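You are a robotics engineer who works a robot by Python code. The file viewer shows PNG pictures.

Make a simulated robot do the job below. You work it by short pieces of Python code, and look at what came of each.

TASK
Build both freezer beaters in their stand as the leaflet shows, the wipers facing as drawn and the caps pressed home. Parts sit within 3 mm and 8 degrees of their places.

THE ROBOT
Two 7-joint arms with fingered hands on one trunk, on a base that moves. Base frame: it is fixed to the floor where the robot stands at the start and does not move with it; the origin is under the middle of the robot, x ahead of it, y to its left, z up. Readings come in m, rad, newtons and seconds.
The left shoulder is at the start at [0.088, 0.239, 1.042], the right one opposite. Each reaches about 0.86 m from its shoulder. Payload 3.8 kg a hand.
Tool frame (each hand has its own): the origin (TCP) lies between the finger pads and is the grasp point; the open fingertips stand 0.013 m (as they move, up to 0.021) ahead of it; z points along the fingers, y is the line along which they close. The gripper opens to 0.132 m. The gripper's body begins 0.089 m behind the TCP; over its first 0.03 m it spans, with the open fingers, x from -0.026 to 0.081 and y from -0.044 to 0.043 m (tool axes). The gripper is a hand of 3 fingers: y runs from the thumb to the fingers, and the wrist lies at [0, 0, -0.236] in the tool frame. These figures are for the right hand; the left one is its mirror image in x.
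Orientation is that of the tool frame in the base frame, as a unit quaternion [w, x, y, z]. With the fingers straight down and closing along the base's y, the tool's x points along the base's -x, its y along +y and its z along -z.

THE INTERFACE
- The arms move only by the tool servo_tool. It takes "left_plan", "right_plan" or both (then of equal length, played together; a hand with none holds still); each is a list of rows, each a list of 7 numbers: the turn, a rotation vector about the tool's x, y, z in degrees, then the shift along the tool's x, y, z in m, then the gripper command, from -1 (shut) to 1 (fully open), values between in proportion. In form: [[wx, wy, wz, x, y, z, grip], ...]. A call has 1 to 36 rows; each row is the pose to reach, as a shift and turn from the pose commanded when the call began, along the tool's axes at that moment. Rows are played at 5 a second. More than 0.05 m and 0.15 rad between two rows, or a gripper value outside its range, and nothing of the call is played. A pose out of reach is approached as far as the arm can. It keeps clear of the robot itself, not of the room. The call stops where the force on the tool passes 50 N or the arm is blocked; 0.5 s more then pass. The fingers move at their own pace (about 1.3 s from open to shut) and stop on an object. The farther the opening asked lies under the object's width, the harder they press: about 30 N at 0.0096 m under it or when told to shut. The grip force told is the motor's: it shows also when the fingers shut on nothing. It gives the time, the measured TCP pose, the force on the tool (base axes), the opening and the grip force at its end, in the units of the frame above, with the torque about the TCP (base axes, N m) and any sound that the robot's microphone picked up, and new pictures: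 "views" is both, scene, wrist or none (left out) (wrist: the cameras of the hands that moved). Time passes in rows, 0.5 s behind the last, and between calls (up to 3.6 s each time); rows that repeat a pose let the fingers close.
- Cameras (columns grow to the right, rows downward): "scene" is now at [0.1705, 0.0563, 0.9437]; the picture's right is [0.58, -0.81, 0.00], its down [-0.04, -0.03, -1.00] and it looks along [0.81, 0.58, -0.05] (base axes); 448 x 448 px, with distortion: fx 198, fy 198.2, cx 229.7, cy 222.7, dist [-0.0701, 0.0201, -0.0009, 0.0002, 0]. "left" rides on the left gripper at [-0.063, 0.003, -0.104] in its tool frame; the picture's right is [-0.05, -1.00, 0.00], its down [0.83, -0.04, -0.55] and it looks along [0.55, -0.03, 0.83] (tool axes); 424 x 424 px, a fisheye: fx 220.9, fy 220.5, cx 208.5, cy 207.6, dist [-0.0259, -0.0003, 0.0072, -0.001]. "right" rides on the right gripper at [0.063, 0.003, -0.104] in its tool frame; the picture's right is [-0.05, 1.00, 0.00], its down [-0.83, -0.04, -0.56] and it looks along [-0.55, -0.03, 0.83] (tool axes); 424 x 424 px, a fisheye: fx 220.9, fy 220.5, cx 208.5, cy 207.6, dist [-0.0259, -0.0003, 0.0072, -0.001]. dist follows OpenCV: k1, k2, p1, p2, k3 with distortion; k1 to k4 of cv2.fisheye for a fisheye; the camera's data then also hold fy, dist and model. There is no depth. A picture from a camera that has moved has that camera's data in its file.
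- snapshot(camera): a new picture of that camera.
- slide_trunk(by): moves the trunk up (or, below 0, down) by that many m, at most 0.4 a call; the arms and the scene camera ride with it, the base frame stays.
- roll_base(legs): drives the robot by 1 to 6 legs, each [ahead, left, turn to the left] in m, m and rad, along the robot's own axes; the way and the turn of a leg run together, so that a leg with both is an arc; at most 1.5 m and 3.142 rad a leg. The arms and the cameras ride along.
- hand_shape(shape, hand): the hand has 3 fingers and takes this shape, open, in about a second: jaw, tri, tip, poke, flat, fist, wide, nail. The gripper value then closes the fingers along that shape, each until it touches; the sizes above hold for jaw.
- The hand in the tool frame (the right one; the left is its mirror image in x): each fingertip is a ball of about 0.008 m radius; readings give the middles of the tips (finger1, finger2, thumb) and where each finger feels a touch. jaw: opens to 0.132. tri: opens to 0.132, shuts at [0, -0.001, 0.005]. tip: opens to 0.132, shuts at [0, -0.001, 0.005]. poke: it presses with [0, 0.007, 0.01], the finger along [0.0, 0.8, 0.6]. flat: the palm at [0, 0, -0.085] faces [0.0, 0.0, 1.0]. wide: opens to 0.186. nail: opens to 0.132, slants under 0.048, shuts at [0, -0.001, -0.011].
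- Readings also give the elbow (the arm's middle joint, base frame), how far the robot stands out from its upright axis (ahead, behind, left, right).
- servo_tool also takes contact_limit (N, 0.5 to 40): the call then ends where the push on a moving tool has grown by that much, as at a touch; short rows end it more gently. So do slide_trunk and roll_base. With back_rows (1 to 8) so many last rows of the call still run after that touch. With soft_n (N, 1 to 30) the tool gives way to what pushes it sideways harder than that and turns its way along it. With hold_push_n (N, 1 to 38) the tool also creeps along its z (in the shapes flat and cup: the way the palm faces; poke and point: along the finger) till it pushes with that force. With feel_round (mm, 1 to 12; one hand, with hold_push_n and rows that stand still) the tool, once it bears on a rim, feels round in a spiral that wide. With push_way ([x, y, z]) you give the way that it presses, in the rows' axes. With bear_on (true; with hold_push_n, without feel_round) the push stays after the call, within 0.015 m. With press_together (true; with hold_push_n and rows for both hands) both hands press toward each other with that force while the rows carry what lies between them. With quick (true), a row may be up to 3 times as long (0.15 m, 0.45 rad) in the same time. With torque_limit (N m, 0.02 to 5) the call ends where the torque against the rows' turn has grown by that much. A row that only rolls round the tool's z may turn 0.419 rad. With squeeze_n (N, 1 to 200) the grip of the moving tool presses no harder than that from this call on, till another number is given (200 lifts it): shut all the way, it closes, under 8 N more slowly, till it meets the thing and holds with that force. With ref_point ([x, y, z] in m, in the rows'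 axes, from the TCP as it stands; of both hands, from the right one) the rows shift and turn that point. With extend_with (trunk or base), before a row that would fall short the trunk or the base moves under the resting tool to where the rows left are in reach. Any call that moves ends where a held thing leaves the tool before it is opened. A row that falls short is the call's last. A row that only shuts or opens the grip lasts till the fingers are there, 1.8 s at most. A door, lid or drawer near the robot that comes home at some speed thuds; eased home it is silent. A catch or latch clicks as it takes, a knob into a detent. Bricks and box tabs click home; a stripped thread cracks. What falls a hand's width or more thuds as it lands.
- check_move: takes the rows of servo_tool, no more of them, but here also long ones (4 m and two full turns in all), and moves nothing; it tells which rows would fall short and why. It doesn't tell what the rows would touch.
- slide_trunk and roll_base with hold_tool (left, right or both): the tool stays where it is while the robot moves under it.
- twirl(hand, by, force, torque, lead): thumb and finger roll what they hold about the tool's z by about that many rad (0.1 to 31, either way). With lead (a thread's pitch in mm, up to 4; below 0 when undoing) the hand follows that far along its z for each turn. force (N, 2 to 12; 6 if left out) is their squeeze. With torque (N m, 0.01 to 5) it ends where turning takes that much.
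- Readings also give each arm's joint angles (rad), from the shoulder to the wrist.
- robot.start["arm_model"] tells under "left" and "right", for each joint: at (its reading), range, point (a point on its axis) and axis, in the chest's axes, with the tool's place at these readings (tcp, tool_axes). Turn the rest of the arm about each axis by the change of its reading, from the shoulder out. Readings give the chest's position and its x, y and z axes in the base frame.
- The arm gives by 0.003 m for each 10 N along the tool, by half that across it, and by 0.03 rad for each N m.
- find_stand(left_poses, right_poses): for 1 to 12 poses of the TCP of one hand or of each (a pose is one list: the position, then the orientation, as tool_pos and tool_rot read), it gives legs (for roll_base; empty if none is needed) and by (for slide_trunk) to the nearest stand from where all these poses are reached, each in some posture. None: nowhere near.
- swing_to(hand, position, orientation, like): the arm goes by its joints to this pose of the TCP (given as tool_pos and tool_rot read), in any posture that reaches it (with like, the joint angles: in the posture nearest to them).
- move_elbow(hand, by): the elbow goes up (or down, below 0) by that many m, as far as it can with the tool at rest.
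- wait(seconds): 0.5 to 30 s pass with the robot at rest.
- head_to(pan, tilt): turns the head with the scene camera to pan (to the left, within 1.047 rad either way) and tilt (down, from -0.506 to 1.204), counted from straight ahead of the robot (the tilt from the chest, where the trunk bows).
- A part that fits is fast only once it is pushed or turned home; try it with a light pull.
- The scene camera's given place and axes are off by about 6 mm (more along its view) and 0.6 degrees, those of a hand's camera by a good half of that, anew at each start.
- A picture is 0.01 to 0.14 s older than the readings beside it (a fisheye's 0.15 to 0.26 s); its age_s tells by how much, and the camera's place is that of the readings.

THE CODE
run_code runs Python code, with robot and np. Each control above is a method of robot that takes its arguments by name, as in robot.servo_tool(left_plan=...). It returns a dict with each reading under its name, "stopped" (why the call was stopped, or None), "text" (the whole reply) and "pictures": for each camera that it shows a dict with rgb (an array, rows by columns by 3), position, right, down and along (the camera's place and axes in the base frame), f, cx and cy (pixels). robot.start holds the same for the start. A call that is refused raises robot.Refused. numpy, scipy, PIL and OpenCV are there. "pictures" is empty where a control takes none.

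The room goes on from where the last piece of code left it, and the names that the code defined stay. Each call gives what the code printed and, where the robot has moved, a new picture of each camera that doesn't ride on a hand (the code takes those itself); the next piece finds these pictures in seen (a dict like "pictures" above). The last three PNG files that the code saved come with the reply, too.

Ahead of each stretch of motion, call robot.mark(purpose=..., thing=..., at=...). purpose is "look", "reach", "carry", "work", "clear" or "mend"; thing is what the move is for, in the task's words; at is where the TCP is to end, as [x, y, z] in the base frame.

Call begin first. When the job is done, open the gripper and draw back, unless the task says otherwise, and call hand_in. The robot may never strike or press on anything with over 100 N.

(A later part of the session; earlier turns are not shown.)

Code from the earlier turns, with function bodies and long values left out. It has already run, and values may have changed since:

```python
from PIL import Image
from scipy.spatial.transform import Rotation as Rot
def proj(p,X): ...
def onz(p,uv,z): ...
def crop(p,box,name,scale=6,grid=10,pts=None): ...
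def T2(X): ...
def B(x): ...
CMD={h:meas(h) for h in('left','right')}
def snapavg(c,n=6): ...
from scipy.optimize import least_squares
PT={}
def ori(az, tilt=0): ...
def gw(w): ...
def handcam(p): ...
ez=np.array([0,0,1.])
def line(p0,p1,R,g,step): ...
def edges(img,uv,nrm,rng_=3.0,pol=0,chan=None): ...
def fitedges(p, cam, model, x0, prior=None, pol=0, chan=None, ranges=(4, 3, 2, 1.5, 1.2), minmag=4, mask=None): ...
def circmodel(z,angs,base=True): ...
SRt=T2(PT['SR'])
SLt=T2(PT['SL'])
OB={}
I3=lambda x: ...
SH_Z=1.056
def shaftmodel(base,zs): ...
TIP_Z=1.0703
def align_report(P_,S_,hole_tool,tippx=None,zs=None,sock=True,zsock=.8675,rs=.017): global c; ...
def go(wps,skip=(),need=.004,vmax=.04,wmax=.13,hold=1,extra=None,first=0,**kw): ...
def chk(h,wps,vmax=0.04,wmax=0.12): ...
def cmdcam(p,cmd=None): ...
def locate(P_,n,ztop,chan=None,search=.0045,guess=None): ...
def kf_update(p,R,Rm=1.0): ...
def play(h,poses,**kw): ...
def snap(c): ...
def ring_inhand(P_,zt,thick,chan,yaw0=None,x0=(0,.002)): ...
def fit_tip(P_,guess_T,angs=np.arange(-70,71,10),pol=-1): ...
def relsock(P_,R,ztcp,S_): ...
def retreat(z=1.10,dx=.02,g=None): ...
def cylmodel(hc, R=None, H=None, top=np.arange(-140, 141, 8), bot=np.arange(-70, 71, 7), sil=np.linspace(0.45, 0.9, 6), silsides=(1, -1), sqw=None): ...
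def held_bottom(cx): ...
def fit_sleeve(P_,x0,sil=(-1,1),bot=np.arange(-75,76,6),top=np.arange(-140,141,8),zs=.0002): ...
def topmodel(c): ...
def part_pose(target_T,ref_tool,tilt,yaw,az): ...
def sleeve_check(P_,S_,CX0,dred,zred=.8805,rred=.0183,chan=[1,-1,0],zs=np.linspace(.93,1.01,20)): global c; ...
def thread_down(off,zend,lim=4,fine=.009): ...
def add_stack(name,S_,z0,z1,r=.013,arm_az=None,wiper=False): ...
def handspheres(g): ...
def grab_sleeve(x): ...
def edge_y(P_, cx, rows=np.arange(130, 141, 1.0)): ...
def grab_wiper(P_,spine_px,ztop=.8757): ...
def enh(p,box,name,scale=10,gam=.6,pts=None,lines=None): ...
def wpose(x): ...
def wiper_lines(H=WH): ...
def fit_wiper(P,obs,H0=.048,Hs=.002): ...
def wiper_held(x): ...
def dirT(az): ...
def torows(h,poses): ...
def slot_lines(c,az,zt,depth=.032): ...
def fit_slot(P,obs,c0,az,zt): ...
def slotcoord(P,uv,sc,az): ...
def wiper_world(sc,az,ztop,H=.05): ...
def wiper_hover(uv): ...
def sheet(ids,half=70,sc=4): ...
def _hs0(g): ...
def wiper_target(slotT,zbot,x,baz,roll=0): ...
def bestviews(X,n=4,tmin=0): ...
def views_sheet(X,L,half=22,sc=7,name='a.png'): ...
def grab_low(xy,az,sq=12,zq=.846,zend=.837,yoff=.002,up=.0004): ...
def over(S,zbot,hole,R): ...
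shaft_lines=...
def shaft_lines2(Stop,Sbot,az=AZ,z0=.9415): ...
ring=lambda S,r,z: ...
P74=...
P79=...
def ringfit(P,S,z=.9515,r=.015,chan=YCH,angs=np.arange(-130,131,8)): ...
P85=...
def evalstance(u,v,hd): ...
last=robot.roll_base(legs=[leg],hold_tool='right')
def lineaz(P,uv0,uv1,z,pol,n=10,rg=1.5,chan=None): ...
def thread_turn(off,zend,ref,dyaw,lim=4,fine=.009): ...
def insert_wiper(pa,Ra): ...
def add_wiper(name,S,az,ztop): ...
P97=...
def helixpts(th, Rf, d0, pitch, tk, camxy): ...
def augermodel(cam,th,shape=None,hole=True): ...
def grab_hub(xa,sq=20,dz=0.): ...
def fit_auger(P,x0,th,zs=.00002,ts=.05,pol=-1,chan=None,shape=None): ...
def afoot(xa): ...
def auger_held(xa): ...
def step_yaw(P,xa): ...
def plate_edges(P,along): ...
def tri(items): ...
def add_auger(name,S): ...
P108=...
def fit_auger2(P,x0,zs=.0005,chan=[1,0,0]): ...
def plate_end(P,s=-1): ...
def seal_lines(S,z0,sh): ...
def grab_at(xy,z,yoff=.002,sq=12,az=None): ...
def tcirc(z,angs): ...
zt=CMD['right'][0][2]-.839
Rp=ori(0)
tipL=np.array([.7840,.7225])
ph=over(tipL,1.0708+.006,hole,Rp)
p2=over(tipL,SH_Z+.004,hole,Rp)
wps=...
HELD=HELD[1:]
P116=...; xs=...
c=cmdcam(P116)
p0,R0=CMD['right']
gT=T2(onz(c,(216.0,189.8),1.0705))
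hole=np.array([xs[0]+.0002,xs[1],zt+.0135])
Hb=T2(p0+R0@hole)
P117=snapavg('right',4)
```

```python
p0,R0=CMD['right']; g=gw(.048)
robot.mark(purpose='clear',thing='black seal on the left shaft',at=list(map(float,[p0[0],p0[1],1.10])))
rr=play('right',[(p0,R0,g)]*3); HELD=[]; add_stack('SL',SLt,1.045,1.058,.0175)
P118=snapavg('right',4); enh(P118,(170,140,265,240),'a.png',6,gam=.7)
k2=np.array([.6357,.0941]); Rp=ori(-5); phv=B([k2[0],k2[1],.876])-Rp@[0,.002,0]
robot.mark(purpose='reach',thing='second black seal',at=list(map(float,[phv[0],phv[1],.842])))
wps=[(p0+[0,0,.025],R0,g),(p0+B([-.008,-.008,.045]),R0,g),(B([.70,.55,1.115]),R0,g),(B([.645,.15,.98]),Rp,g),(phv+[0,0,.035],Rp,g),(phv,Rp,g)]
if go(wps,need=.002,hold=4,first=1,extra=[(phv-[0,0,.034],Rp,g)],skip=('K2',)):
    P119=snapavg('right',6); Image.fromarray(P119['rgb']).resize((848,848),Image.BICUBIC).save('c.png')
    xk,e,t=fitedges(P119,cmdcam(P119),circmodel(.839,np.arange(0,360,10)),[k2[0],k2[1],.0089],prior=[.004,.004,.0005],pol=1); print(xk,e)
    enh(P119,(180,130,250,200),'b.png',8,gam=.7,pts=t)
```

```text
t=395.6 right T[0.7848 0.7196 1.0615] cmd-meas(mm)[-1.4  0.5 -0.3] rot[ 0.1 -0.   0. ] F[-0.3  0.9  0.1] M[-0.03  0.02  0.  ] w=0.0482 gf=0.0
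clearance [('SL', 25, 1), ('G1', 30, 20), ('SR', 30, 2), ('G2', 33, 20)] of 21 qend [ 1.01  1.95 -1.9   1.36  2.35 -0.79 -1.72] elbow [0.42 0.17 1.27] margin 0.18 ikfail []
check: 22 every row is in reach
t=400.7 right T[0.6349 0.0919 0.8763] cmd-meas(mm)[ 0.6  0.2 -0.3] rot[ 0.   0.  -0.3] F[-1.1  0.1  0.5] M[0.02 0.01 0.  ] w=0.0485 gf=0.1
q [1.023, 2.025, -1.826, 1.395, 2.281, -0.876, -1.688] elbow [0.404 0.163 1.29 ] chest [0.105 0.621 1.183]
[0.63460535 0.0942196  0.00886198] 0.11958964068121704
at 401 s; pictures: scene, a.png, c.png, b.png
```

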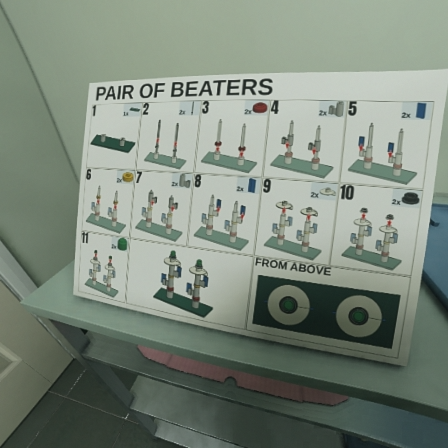

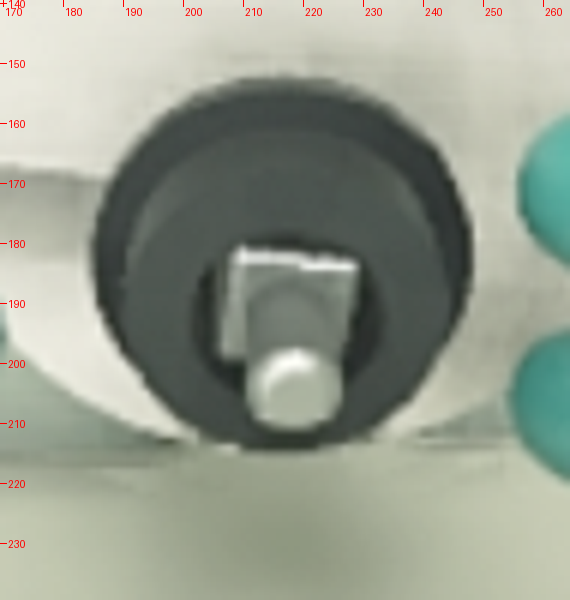

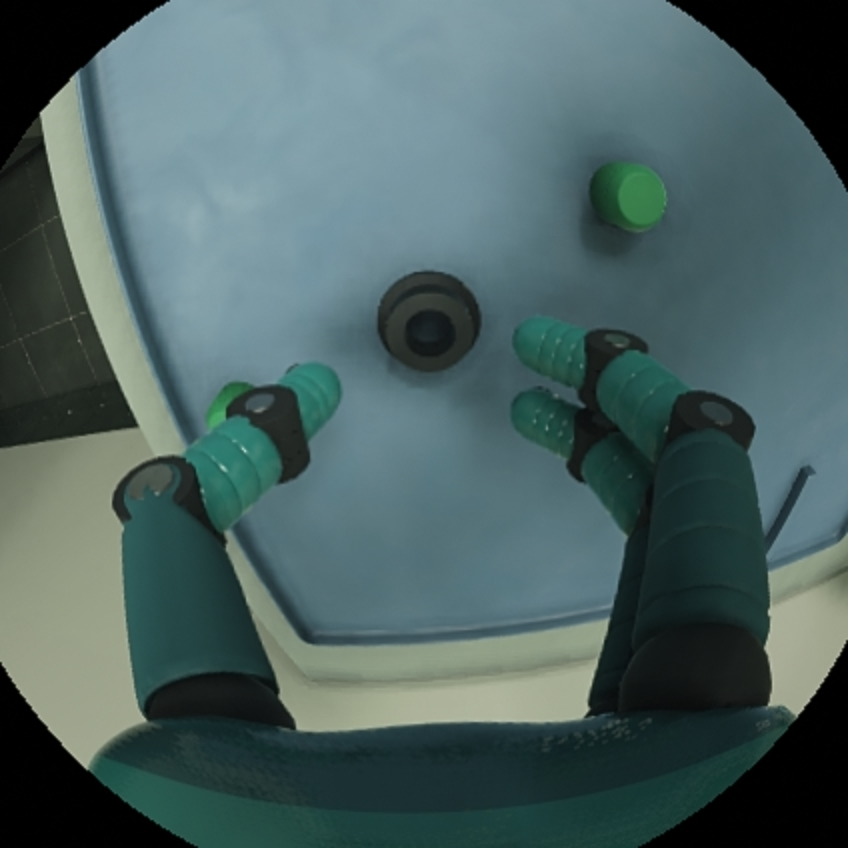

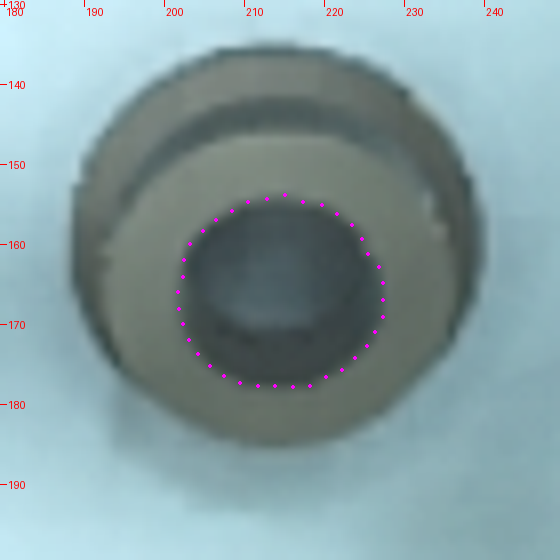

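```python
grab_at(xk,.8420)
P120=snapavg('right',6); zt=CMD['right'][0][2]-.839; print(zt)
xs,e,t=fitedges(P120,handcam(P120),tcirc(zt,np.arange(0,360,10)),[0,.002,.0089],prior=[.004,.004,.0005],pol=1); print(xs*1e3,e)
enh(P120,(170,145,260,235),'a.png',6,gam=.7,pts=t)
assert abs(xs[0])<.002 and last['right_grip_force']>8 and last['right_width']>.02
OB.pop('K2',None)
hole=np.array([xs[0],xs[1],zt+.0135]); HELD=[[xs[0]+.015*np.cos(a),xs[1]+.015*np.sin(a),zt+.0105,.004] for a in np.arange(0,6.28,.5)]
Rp=ori(-5); tipR=np.array([.7562,.5848])
ph=over(tipR,1.0708+.006,hole,Rp); p2=over(tipR,SH_Z+.0045,hole,Rp); p0,R0=CMD['right']
robot.mark(purpose='carry',thing='black seal onto the right shaft',at=list(map(float,over(tipR,1.0445,hole,Rp))))
wps=[(p0+[0,0,.05],R0,-1),(B([.685,.30,1.04]),Rp,-1),(B([.73,.47,1.105]),Rp,-1),(ph+B([-.006,-.03,.015]),Rp,-1),(ph,Rp,-1)]
if go(wps,need=.002,first=2,hold=1):
    assert last['right_width']>.02
    rr=play('right',line(ph,p2,Rp,-1,.004)+[(p2,Rp,-1)]*2,contact_limit=3)
    P121=snapavg('right',6); xs,e,t=fitedges(P121,handcam(P121),tcirc(zt,np.arange(0,360,10)),xs,prior=[.002,.002,.0002],pol=0); print(xs*1e3,e)
    enh(P121,(180,145,255,225),'b.png',11,gam=.7,pts=t,lines=[proj(cmdcam(P121),shaft_lines(tipR)[-2])])
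```

```text
t=403.9 right T[0.634  0.0936 0.8424] cmd-meas(mm)[ 0.4 -1.4 -0.4] rot[-0.  -0.   0.2] F[-0.1 -0.2  1.6] M[ 0.06 -0.   -0.03] w=0.0243 gf=12.2
    right_touch: [[0.0077, 0.0151, 0.0046], [-0.0072, 0.0174, 0.0123], [0.0009, -0.0119, 0.004]]
[[0.0119, 0.0203, 0.0051], [-0.0124, 0.0195, 0.0051], [0.0001, -0.0189, 0.0035]]
0.0031028537826712776
[-0.20151362  2.66650445  8.90630877] 0.2543348687166353
clearance [('SR', 5, 14), ('G1', 65, 0), ('SL', 89, 14), ('G2', 104, 0)] of 15 qend [ 1.62  1.21 -1.15  1.28  1.7  -1.79 -0.52] elbow [0.57 0.36 1.26] margin 0.2 ikfail []
check: 17 every row is in reach
t=407.9 right T[0.7551 0.5816 1.0942] cmd-meas(mm)[ 0.7  0.5 -0.8] rot[0.  0.  0.2] F[-0.5 -0.3 -0.1] M[-0.01  0.01  0.02] w=0.0237 gf=12.2
    right_touch: [[0.0088, 0.0147, 0.0051], [-0.0082, 0.0144, 0.0046], [0.0015, -0.0127, 0.0043]]
q [1.609, 1.208, -1.141, 1.278, 1.696, -1.791, -0.51] elbow [0.564 0.361 1.264] chest [0.104 0.621 1.184]
t=409.5 right T[0.7569 0.5821 1.0768] cmd-meas(mm)[-1.1  0.   0.3] rot[0.  0.  0.2] F[-0.6  0.2  0.7] M[ 0.02 -0.04  0.03] w=0.0237 gf=11.8
    right_touch: [[0.0088, 0.0157, 0.0048], [-0.0075, 0.0149, 0.0055], [0.0015, -0.0126, 0.0037]]
[-0.06156256  2.88471042  8.95050176] 0.26252295938891346
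at 410 s; pictures: scene, a.png, b.png
```

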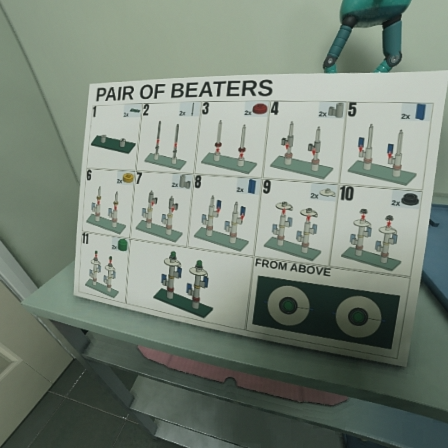

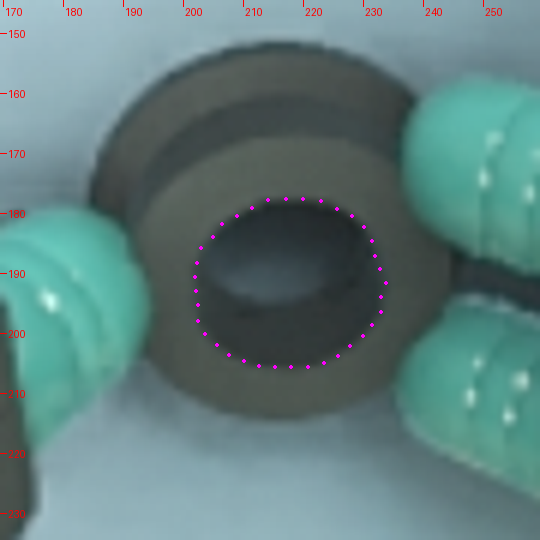

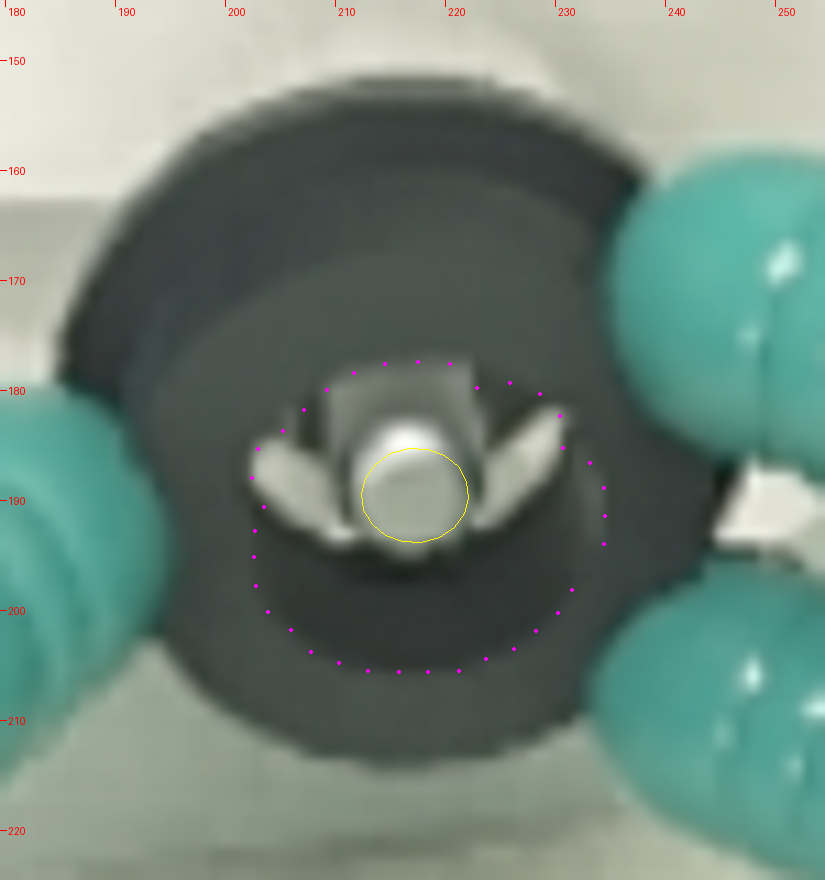

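```python
c=cmdcam(P121); p0,R0=CMD['right']
gT=T2(onz(c,(216.8,190.8),1.0705)); hole=np.array([xs[0]+.0001,.0026,zt+.0135]); Hb=T2(p0+R0@hole); print('tip',gT,'hole',Hb,'off',((gT-Hb)[:2]*1e3).round(2))
rr=thread_down((gT-Hb)[:2],1.056,fine=.019)
print(T2(CMD['right'][0]),'seal bottom',CMD['right'][0][2]-hole[2])
P122=snapavg('right',4); enh(P122,(170,140,265,240),'b.png',6,gam=.7)
ims=[]
for P,n in ((P119,'G1'),(P108,'G1'),(P74,'G1'),(P97,'G1'),(P85,'G1'),(P108,'G2'),(P74,'G2'),(P79,'G2')):
    c=cmdcam(P); S=T2(PT[n]); uv=proj(c,B([S[0],S[1],.836])).astype(int)
    enh(P,(uv[0]-25,uv[1]-25,uv[0]+25,uv[1]+25),'t.png',8,gam=.8,lines=[proj(c,L) for L in (ring(S,.0105,.8255),ring(S,.0105,.840),ring(S,.008,.844))]); ims.append(np.array(Image.open('t.png')))
Image.fromarray(np.vstack([np.hstack(ims[0:4]),np.hstack(ims[4:8])])).save('a.png')
```

```text
tip [0.75710884 0.58445484 1.0705    ] hole [0.75613609 0.58483332 1.06015449] off [ 0.97 -0.38]
t=412.4 right T[0.7578 0.5815 1.0614] cmd-meas(mm)[-0.9  0.3  0. ] rot[-0.   0.   0.1] F[-0.3 -0.8  0.6] M[-0.03 -0.    0.01] w=0.0241 gf=11.8
    right_touch: [[0.0098, 0.0154, 0.0038], [-0.0085, 0.0141, 0.0061], [0.001, -0.0116, 0.0041]]
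    stopped in row 12 (right hand): the force on the tool changed by as much as was asked; the commanded pose now lies on the row's line, as far along as the tool got
[0.75692083 0.58186388 1.0614    ] seal bottom 1.0447971462173287
Traceback (most recent call last):
  File "code174", line 9, in <module>
    enh(P,(uv[0]-25,uv[1]-25,uv[0]+25,uv[1]+25),'t.png',8,gam=.8,lines=[proj(c,L) for L in (ring(S,.0105,.8255),ring(S,.0105,.840),ring(S,.008,.844))]); ims.append(np.array(Image.open('t.png')))
    ~~~^^^^^^^^^^^^^^^^^^^^^^^^^^^^^^^^^^^^^^^^^^^^^^^^^^^^^^^^^^^^^^^^^^^^^^^^^^^^^^^^^^^^^^^^^^^^^^^^^^^^^^^^^^^^^^^^^^^^^^^^^^^^^^^^^^^^^^^^^^^^^^^^
  File "code92", line 3, in enh
    a=p['rgb'][y0:y1,x0:x1].astype(float); a=(a/ max(a.max(),1))**gam*255
                                                     ~~~~~^^
ValueError: zero-size array to reduction operation maximum which has no identity
at 412 s; pictures: scene, b.png, t.png
```

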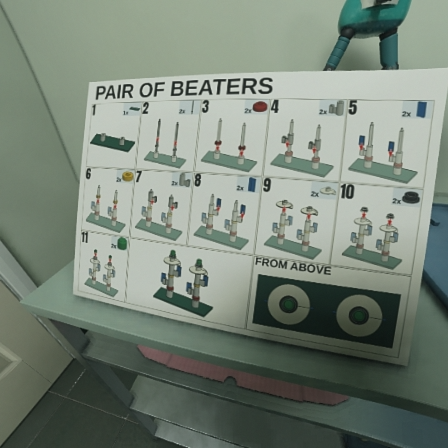

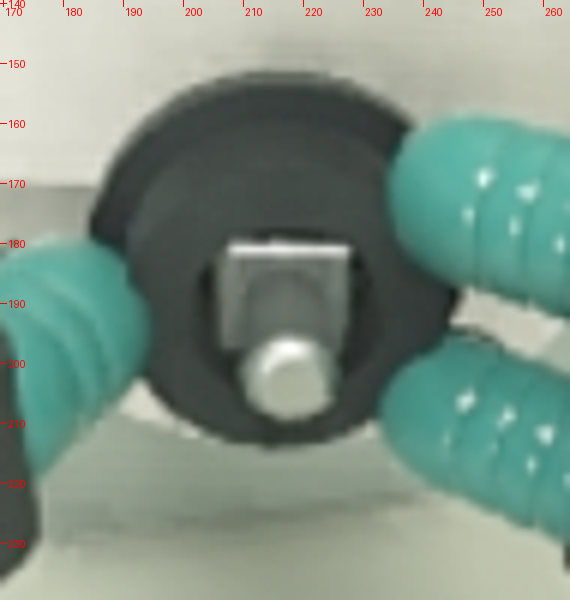

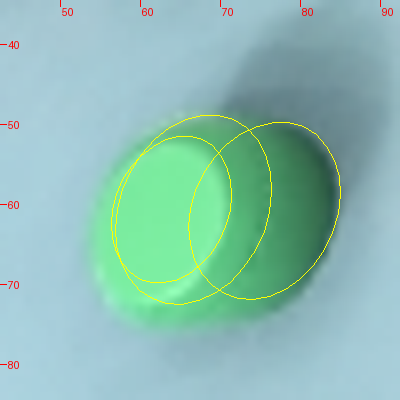

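```python
p0,R0=CMD['right']; g=gw(.046); g1=gw(.036)
robot.mark(purpose='clear',thing='black seal on the right shaft',at=list(map(float,[p0[0],p0[1],1.10])))
rr=play('right',[(p0,R0,g)]*3); HELD=[]; add_stack('SR',SRt,1.045,1.058,.0175)
P123=snapavg('right',4)
g1T=np.array([.5915,.168]); Rp=ori(-11.4); phv=B([g1T[0],g1T[1],.874])-Rp@[0,.002,0]
robot.mark(purpose='reach',thing='first green cap',at=list(map(float,[phv[0],phv[1],.841])))
wps=[(p0+[0,0,.025],R0,g),(p0+B([-.006,-.01,.042]),R0,g),(B([.69,.43,1.08]),Rp,g1),(B([.60,.20,.96]),Rp,g1),(phv+[0,0,.03],Rp,g1),(phv,Rp,g1)]
if go(wps,need=.002,hold=4,first=1,extra=[(phv-[0,0,.033],Rp,g1)],skip=('G1',)):
    P124=snapavg('right',6); Image.fromarray(P124['rgb']).resize((848,848),Image.BICUBIC).save('c.png')
    ims=[]
    for P,n in ((P124,'G1'),(P119,'G1'),(P108,'G1'),(P97,'G1'),(P85,'G1'),(P124,'G2'),(P74,'G2'),(P79,'G2')):
        c=cmdcam(P); S=T2(PT[n]); uv=np.clip(proj(c,B([S[0],S[1],.836])).astype(int),25,398)
        enh(P,(uv[0]-25,uv[1]-25,uv[0]+25,uv[1]+25),'b.png',8,gam=.8); ims.append(np.array(Image.open('b.png')))
    Image.fromarray(np.vstack([np.hstack(ims[0:4]),np.hstack(ims[4:8])])).save('a.png')
```

```text
t=413.9 right T[0.7578 0.5815 1.0612] cmd-meas(mm)[-0.8  0.2 -0.4] rot[-0.  -0.   0.1] F[0.2 0.3 0.2] M[-0.   -0.02  0.01] w=0.0448 gf=0.0
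clearance [('SR', 16, 1), ('rack', 75, 15), ('SL', 93, 0), ('G2', 116, 15)] of 16 qend [ 1.07  2.08 -1.87  1.76  1.99 -0.7  -1.2 ] elbow [0.39 0.16 1.3 ] margin 0.21 ikfail []
check: 17 every row is in reach
t=418.0 right T[0.5925 0.1658 0.8737] cmd-meas(mm)[-1.4  0.2  0.3] rot[ 0.  0. -0.] F[-0.1  0.4 -0.9] M[ 0.04 -0.01  0.  ] w=0.037 gf=0.0
q [1.075, 2.147, -1.798, 1.787, 1.99, -0.796, -1.199] elbow [0.371 0.154 1.308] chest [0.104 0.622 1.183]
at 418 s; pictures: scene, c.png, b.png, a.png
```

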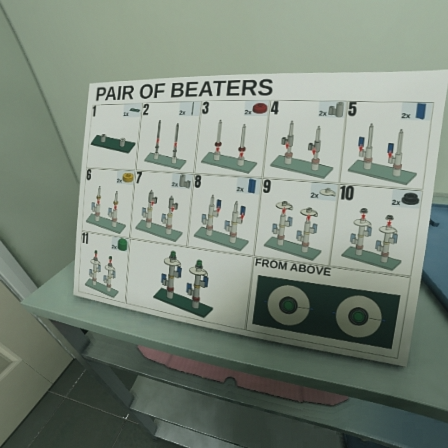

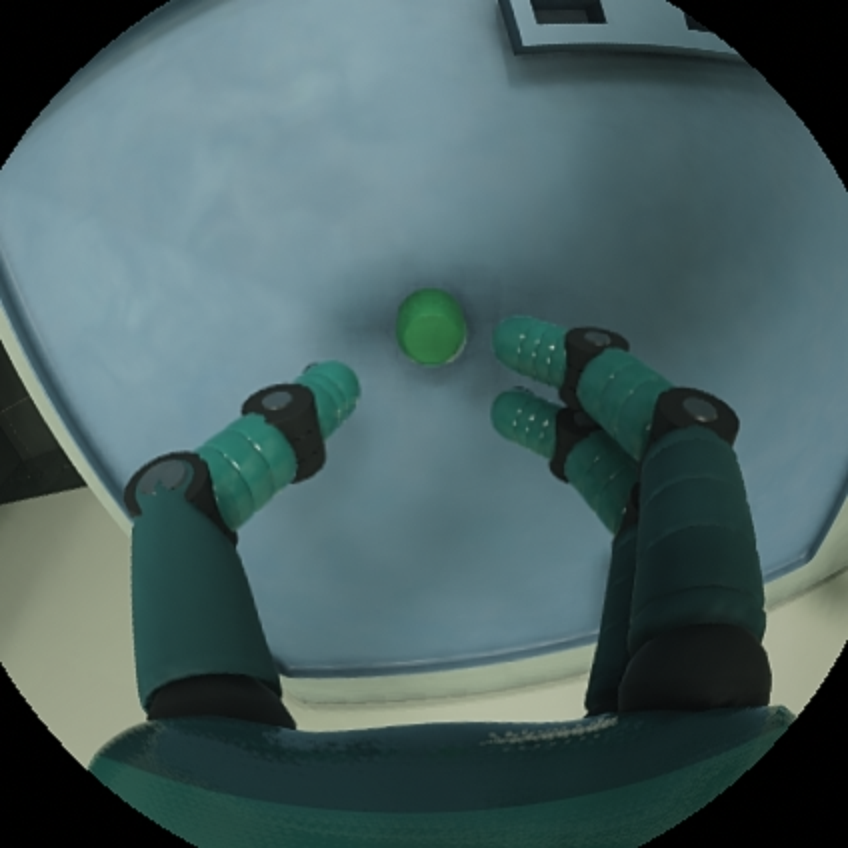

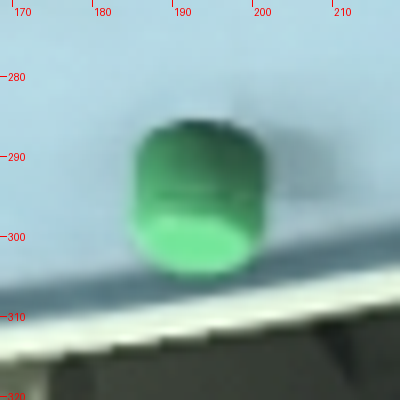

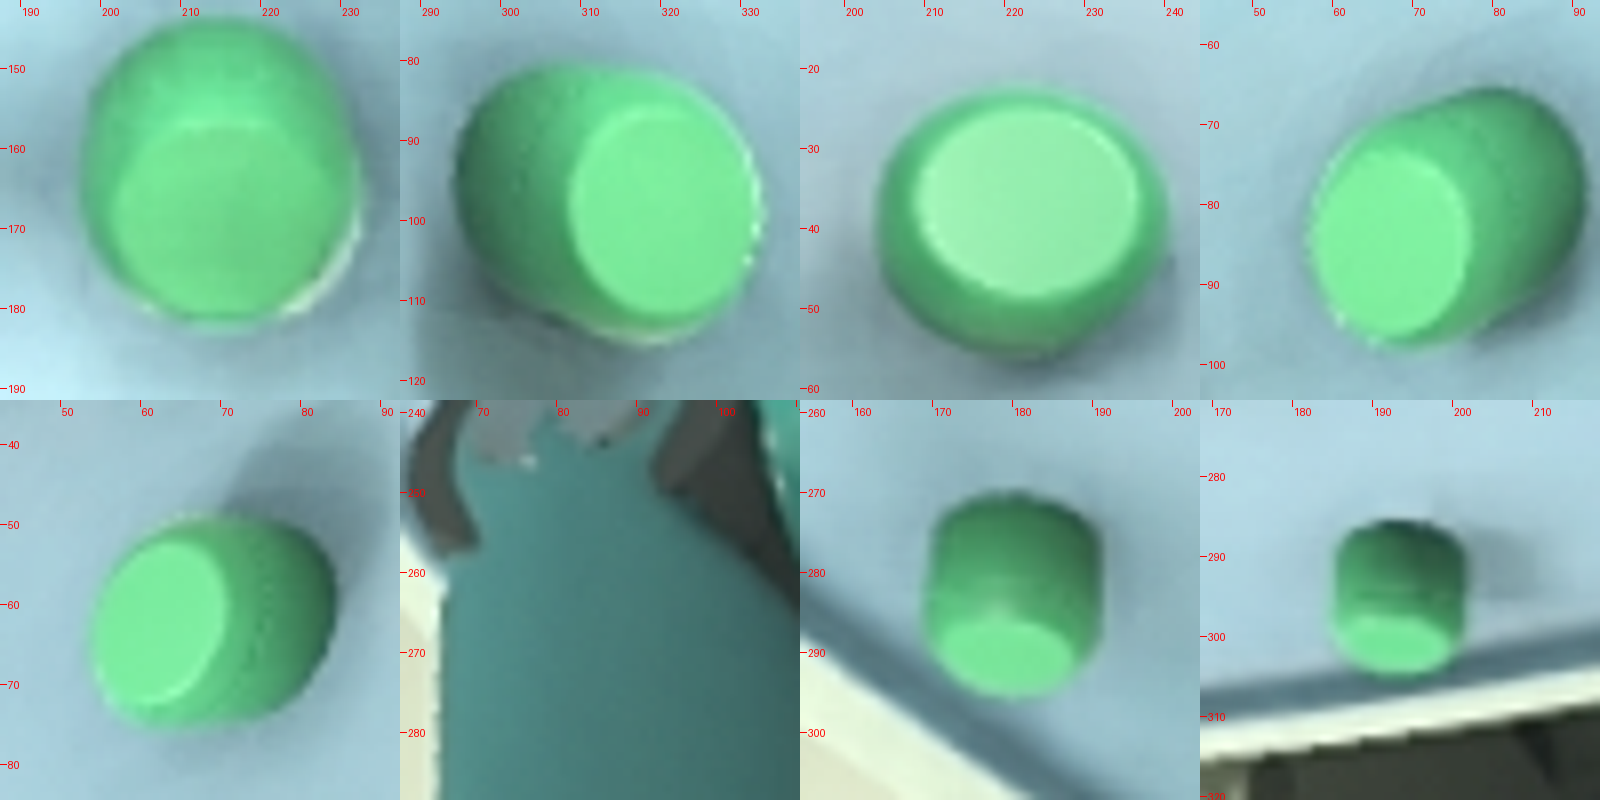

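```python
GCH=[-.5,1.2,-.9]
def cap_pts(camxyz,R,rt,H,hc_,bot=np.arange(-80,81,8),top=np.arange(0,360,12),sil=(-1,1)):
    # cap frame: origin top centre, z down
    a0=np.arctan2(camxyz[1],camxyz[0]); dd=np.hypot(*camxyz[:2]); P=[];N=[];T=[];K=[]
    for angs,r,z,k in((top,rt,0,0),(bot,R,H,1)):
        a=a0+np.radians(angs); n=np.c_[np.cos(a),np.sin(a),0*a]; P.append(n*r+[0,0,z]); N.append(n); T.append(np.cross(n,ez)); K+=[k]*len(a)
    for sg in sil:
        a=a0+sg*np.arccos(min(R/dd,1)); n=np.array([np.cos(a),np.sin(a),0]); zz=np.linspace(H-hc_+.001,H-.002,5)
        P.append(n*R+np.outer(zz,ez)); N.append(np.tile(n,(5,1))); T.append(np.tile(ez,(5,1))); K+=[1]*5
    return np.vstack(P),np.vstack(N),np.vstack(T),np.array(K)
def capmodel(cam,shape=None,**kw):
    def parts(x):
        Rr=Rot.from_rotvec([x[3],x[4],0]).as_matrix(); sh=x[5:8] if shape is None else shape
        P,N,T,K=cap_pts(Rr.T@(cam['position']-x[:3]),*sh,.014,**kw); return x[:3]+P@Rr.T,N@Rr.T,T@Rr.T
    m=lambda x: parts(x)[:2]; m.tan=lambda x: parts(x)[2]; return m
ims=[]
for P,n in ((P124,'G1'),(P119,'G1'),(P97,'G1'),(P85,'G1'),(P74,'G2'),(P79,'G2')):
    c=cmdcam(P); F=np.diag([1.,-1,-1]); cc_=dict(c)
    for k in ('position','right','down','along'): cc_[k]=F@c[k]
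    best=None
    x0=np.r_[F@PT[n][:3],0,0,.0113,.0087,.0205]; x0[2]=-.846
    x,e,t=fitedges(P,cc_,capmodel(cc_,top=np.arange(-70,71,10).tolist()+np.arange(140,221,10).tolist()),x0,prior=[.004,.004,.00002,.0002,.0002,.001,.001,.003],pol=-1,chan=GCH,ranges=(3,2,1.5,1.2),minmag=2)
    print(n,T2(F@x[:3]).round(4),(x[5:]*1e3).round(2),round(e,2))
    uv=np.clip(proj(c,F@x[:3]-[0,0,.01]).astype(int),25,398); enh(P,(uv[0]-25,uv[1]-25,uv[0]+25,uv[1]+25),'b.png',8,gam=.8,pts=t); ims.append(np.array(Image.open('b.png')))
Image.fromarray(np.vstack([np.hstack(ims[0:3]),np.hstack(ims[3:6])])).save('a.png')
```

```text
G1 [0.5884 0.1692 0.846 ] [11.41  9.97 16.73] 0.12
G1 [0.5909 0.1675 0.846 ] [11.36  9.36 18.25] 0.12
G1 [0.588  0.1691 0.846 ] [11.28  9.64 17.62] 0.08
G1 [0.5905 0.1667 0.846 ] [11.51  9.83 17.21] 0.07
G2 [0.659  0.0121 0.846 ] [11.54 10.02 17.35] 0.12
G2 [0.6626 0.0137 0.846 ] [11.21 11.56 17.71] 0.15
at 418 s; pictures: b.png, a.png
```

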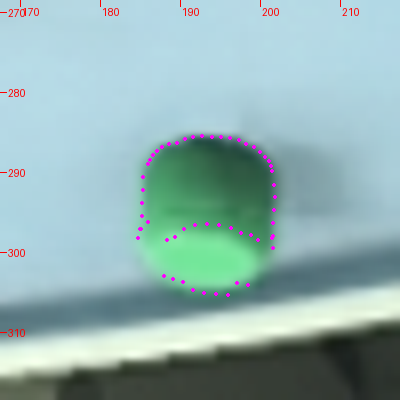

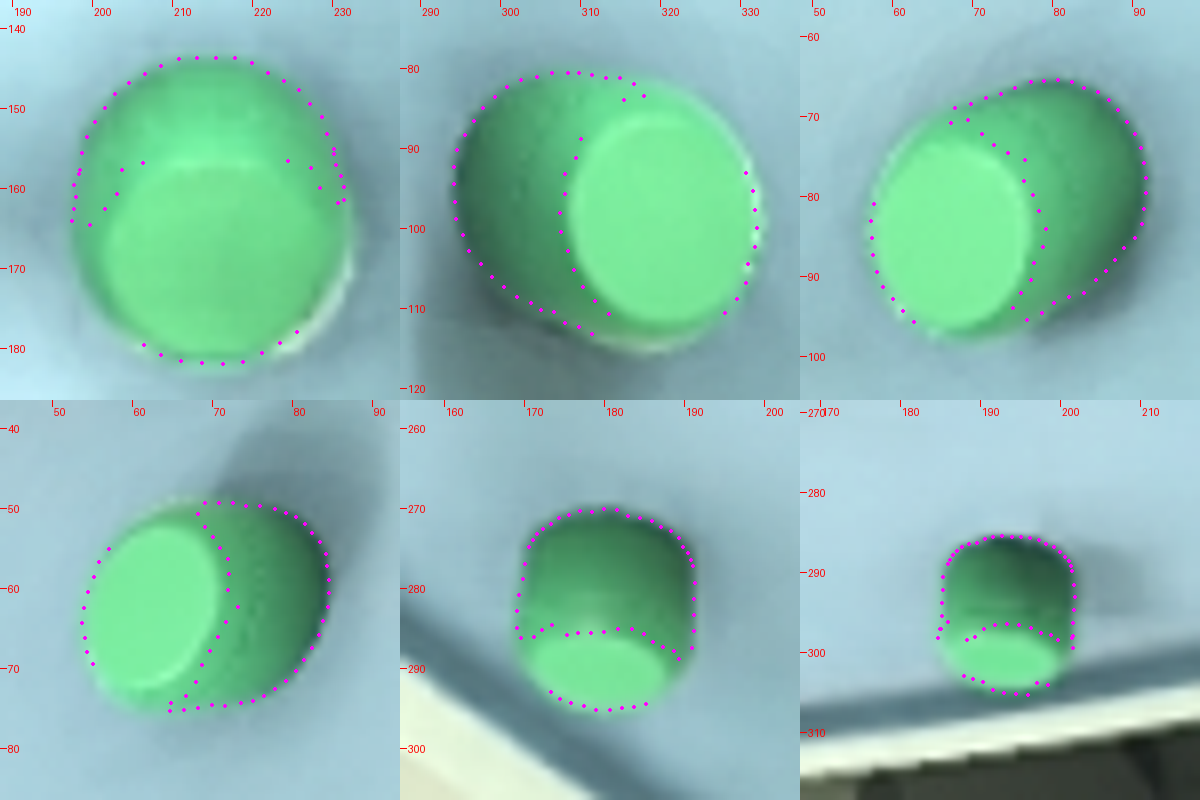

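```python
F=np.diag([1.,-1,-1])
def flipcam(c):
    q=dict(c)
    for k in ('position','right','down','along'): q[k]=F@c[k]
    return q
def cap_on_tray(P,guessT,Rp_=.0005):
    c=cmdcam(P); cc_=flipcam(c); x0=np.r_[F@B([guessT[0],guessT[1],.8455]),0,0,.0114,.0087,.0195]
    x,e,t=fitedges(P,cc_,capmodel(cc_,top=np.array([])),x0,prior=[.004,.004,.00002,.0002,.0002,Rp_,.0001,.00002],pol=-1,chan=GCH,ranges=(4,3,2,1.5,1.2),minmag=2)
    return T2(F@x[:3]),x[5],e,t
ims=[]
for P,n in ((P124,'G1'),(P119,'G1'),(P108,'G1'),(P97,'G1'),(P85,'G1'),(P74,'G2')):
    c=cmdcam(P); S,R_c,e,t=cap_on_tray(P,T2(PT[n]))
    a=np.radians(np.arange(0,360,12)); N_=np.c_[np.cos(a),np.sin(a),0*a]
    m=lambda x:(B(np.array([S[0],S[1],x[0]])+x[1]*N_),B(N_))
    x,e2,t2=fitedges(P,c,m,[.8455,.0087],pol=-1,chan=[.2,1,.2],ranges=(2,1.5,1.2),minmag=2)
    print(n,S.round(4),round(R_c*1e3,2),round(e,2),'top z,r',x.round(4),round(e2,2))
    uv=np.clip(proj(c,B(S)-[0,0,.01]).astype(int),25,398); enh(P,(uv[0]-25,uv[1]-25,uv[0]+25,uv[1]+25),'b.png',8,gam=.8,pts=np.vstack([t,t2])); ims.append(np.array(Image.open('b.png')))
Image.fromarray(np.vstack([np.hstack(ims[0:3]),np.hstack(ims[3:6])])).save('a.png')
# leaflet: finished beaters
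Ps=snapavg('scene',8); crop(Ps,(140,235,240,335),'b.png',9)
```

```text
G1 [0.5897 0.169  0.8455] 11.67 0.11 top z,r [0.8432 0.0089] 0.21
G1 [0.591  0.1683 0.8455] 11.49 0.13 top z,r [0.8455 0.0091] 0.3
G1 [0.5922 0.1687 0.8455] 11.89 0.11 top z,r [0.8439 0.0088] 0.23
G1 [0.5895 0.1693 0.8455] 11.47 0.07 top z,r [0.8446 0.0089] 0.13
G1 [0.5907 0.1686 0.8455] 11.69 0.06 top z,r [0.8442 0.0088] 0.13
G2 [0.6615 0.0098 0.8455] 11.75 0.15 top z,r [0.8449 0.0092] 0.15
at 418 s; pictures: a.png, b.png
```

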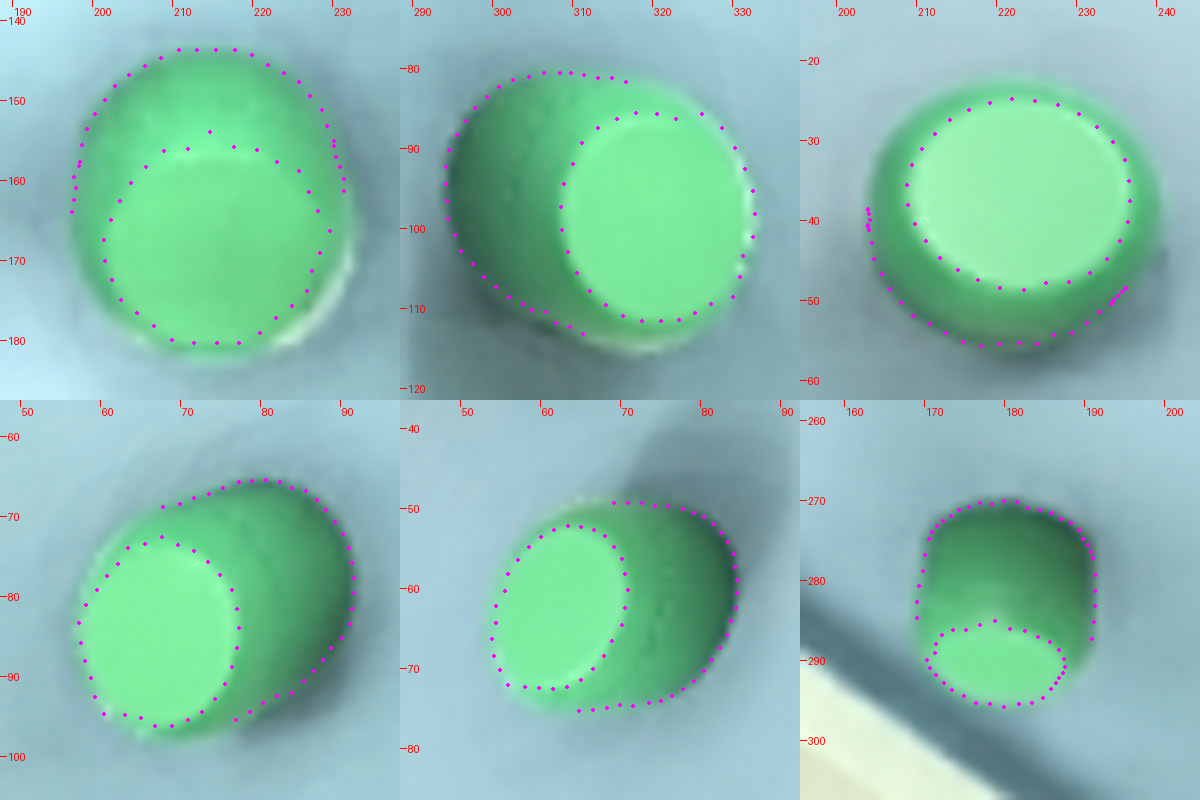

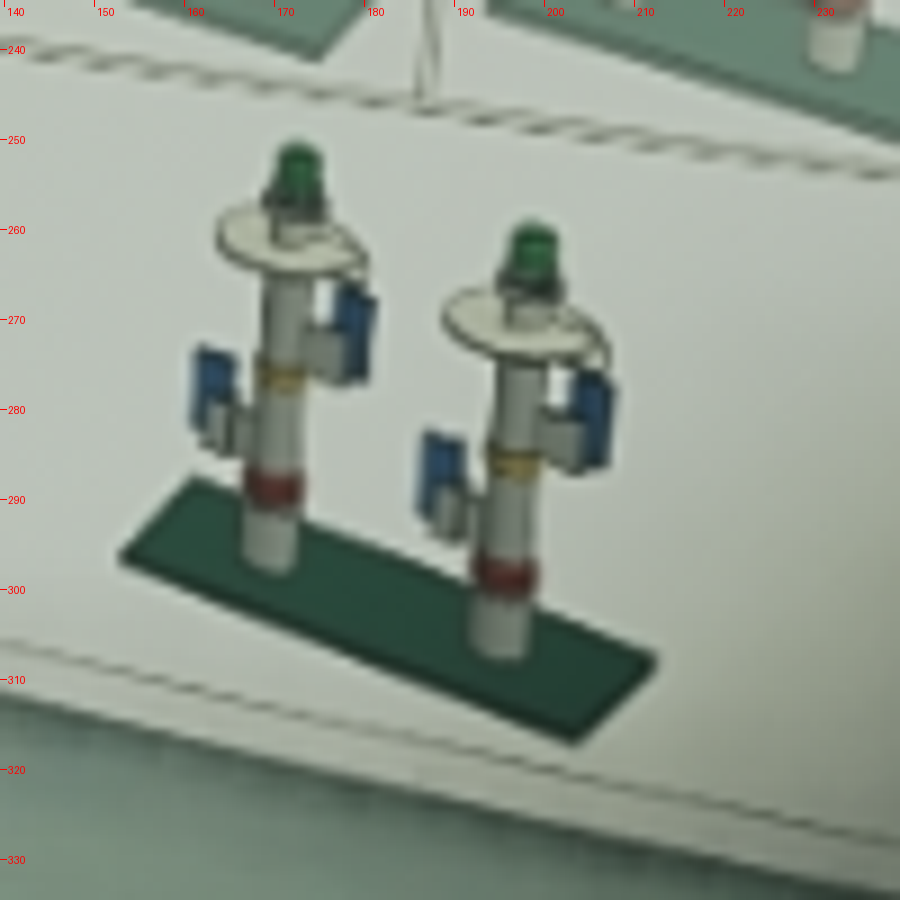

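```python
grab_at([.5895,.169],.8412,yoff=.0016,sq=25)
P125=snapavg('right',6); hc=handcam(P125); zt=CMD['right'][0][2]-.8445; print(zt)
CSH=(.0116,.0089,.0185)
def fit_cap(P,x0,zs=.0001,ts=.04,bot=np.arange(-72,50,7),sil=(-1,),top=np.arange(0,360,12),verbose=True):
    hc=handcam(P); x=np.array(x0,float); m=capmodel(hc,CSH,bot=bot,sil=sil,top=top); K=cap_pts(hc['position']-x[:3],*CSH,.014,bot=bot,sil=sil,top=top)[3]
    for rg in (3,2,1.5,1.2):
        X,N=m(x); uv=proj(hc,X); t=proj(hc,X+1e-4*m.tan(x))-uv; n=np.c_[t[:,1],-t[:,0]]; n/=np.linalg.norm(n,axis=1)[:,None]; n*=np.sign(np.sum(n*(proj(hc,X+1e-4*N)-uv),1))[:,None]
        d0,m0=edges(P['rgb'],uv,n,min(rg,1.5),-1,[.2,1,.2]); d1,m1=edges(P['rgb'],uv,n,rg,-1,GCH)
        d=np.where(K==0,d0,d1); mg=np.where(K==0,m0,m1); w=np.clip(mg/8,0,1)*(mg>2); tgt=uv+d[:,None]*n
        s=least_squares(lambda y:np.r_[w*np.sum((proj(hc,m(y)[0])-tgt)*n,1)/.3,(y-x0)/np.array([.003,.003,zs,ts,ts])],x,loss='cauchy',f_scale=1.5,x_scale=.001); x=s.x
    print('cap top',(x[:3]*1e3).round(2),'tilt',np.degrees(x[3:]).round(2),'foot',(cfoot(x)*1e3).round(2)); return x,tgt[w>0]
def cfoot(x): return x[:3]+Rot.from_rotvec([x[3],x[4],0]).as_matrix()@[0,0,.0185]
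xg,t=fit_cap(P125,np.array([0,.0016,zt,0,0]))
enh(P125,(180,150,255,230),'b.png',11,gam=.9,pts=t)
```

```text
t=420.8 right T[0.5895 0.1665 0.8434] cmd-meas(mm)[-0.3  1.  -2.2] rot[-0. -0. -0.] F[ 0.7 -0.4  0.2] M[-0.03 -0.   -0.02] w=0.0163 gf=24.4
    right_touch: [[0.0084, 0.0093, 0.0052], [-0.0083, 0.0107, 0.0052], [0.001, -0.0101, 0.0038]]
[[0.0115, 0.0131, 0.0048], [-0.0119, 0.0149, 0.0048], [-0.0003, -0.0156, 0.0036]]
-0.0027631671106740363
cap top [-0.69  1.79 -2.76] tilt [1.96 0.41] foot [-0.56  1.16 15.72]
at 421 s; pictures: scene, b.png
```

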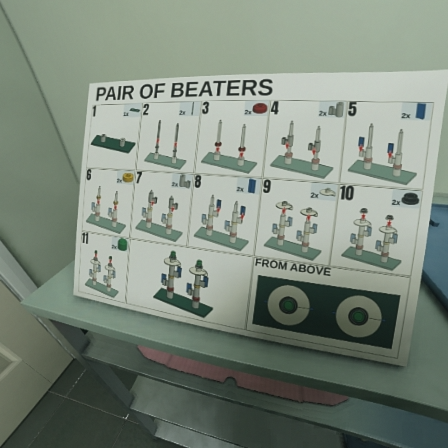

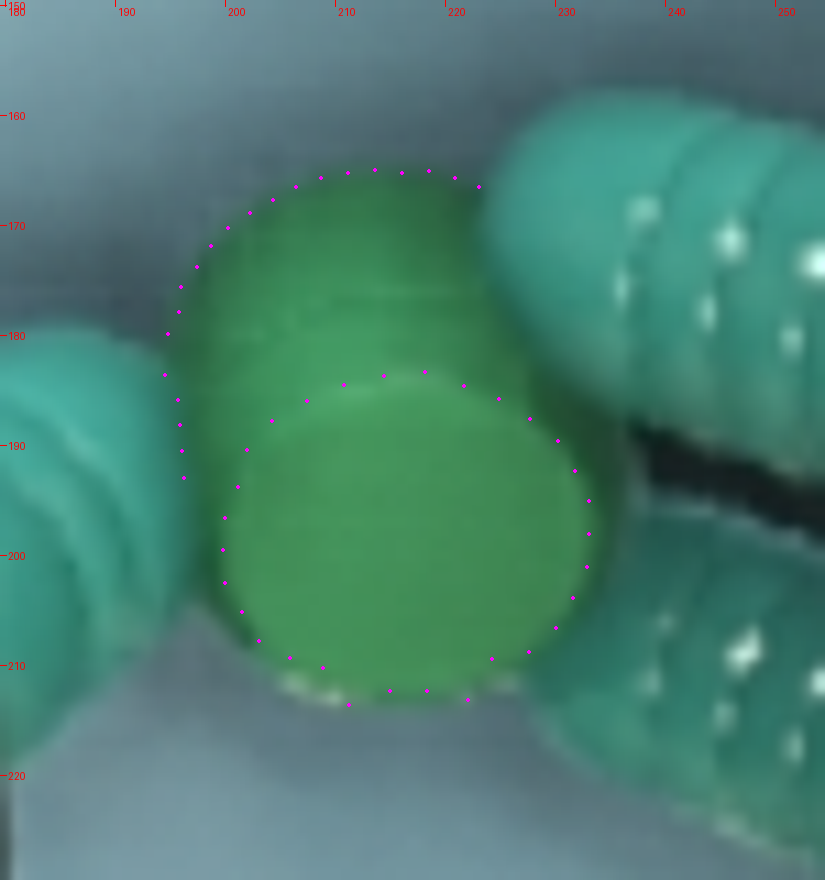

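```python
OB.pop('G1',None); HELD=[[xg[0]+.007*np.cos(a),xg[1]+.007*np.sin(a),.011,.0046] for a in np.arange(0,6.28,.7)]
def sealfit(P,S,angs=np.arange(-84,85,6),z=1.0468):
    c=cmdcam(P); a0=np.degrees(np.arctan2(*(T2(c['position'])[:2]-S[:2])[::-1]))
    x,e,t=fitedges(P,c,circmodel(z,a0+angs),[S[0],S[1],.0188],prior=[.004,.004,.0003],pol=1,ranges=(5,3,2,1.5,1.2)); return x,t
def tip_vs_seal(P,S,tippx,cornerpx):
    c=cmdcam(P); x,t=sealfit(P,S); tp=T2(onz(c,tippx,TIP_Z))[:2]; cs=T2(onz(c,cornerpx,1.0572))[:,:2]; sh=cs.mean(0)
    print('seal',(x*1e3).round(2),'tip-seal',((tp-x[:2])*1e3).round(2),'shoulder-seal',((sh-x[:2])*1e3).round(2)); return x,t,tp-x[:2],sh-x[:2]
enh(P118,(180,145,255,220),'a.png',11,gam=.8,pts=sealfit(P118,np.array([.784,.722]))[1])
enh(P123,(180,145,255,220),'c.png',11,gam=.8,pts=sealfit(P123,np.array([.757,.5845]))[1])
tipL=np.array([.7842,.7221])
ph,Rp=part_pose([tipL[0],tipL[1],1.0708+.004],cfoot(xg),xg[3:5],0,-11.4); pf,_=part_pose([tipL[0],tipL[1],1.058],cfoot(xg),xg[3:5],0,-11.4); p0,R0=CMD['right']
robot.mark(purpose='carry',thing='green cap onto the left shaft',at=list(map(float,pf)))
wps=[(p0+[0,0,.05],R0,-1),(B([.64,.35,1.04]),Rp,-1),(B([.72,.57,1.125]),Rp,-1),(ph+B([-.012,-.03,.02]),Rp,-1),(ph,Rp,-1)]
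if go(wps,need=.002,first=2,hold=4):
    P126=snapavg('right',8); xg2,t=fit_cap(P126,xg); xr,t2=sealfit(P126,tipL,angs=np.arange(-84,73,6)); print(xr)
    enh(P126,(175,125,255,225),'b.png',9,gam=.8,pts=np.vstack([t,t2]))
```

```text
clearance [('SL', 3, 17), ('SR', 37, 13), ('leaflet', 98, 8), ('rack', 101, 0)] of 18 qend [ 1.76  0.75 -1.19  0.7   1.6  -1.76 -0.51] elbow [0.57 0.51 1.26] margin 0.19 ikfail []
check: 20 every row is in reach
t=425.7 right T[0.7827 0.7191 1.0897] cmd-meas(mm)[0.5 1.5 0.8] rot[ 0.   0.  -0.1] F[ 0.   0.  -0.2] M[-0.   -0.02  0.01] w=0.0167 gf=25.1
    right_touch: [[0.0077, 0.0092, 0.0048], [-0.0084, 0.0108, 0.0052], [-0.0001, -0.0102, 0.0032]]
q [1.754, 0.754, -1.197, 0.714, 1.602, -1.754, -0.508] elbow [0.569 0.512 1.261] chest [0.104 0.622 1.183]
cap top [-0.73  1.9  -2.76] tilt [ 0.02 -0.16] foot [-0.78  1.89 15.74]
[0.78383246 0.72206759 0.0185851 ]
at 426 s; pictures: scene, a.png, c.png, b.png
```

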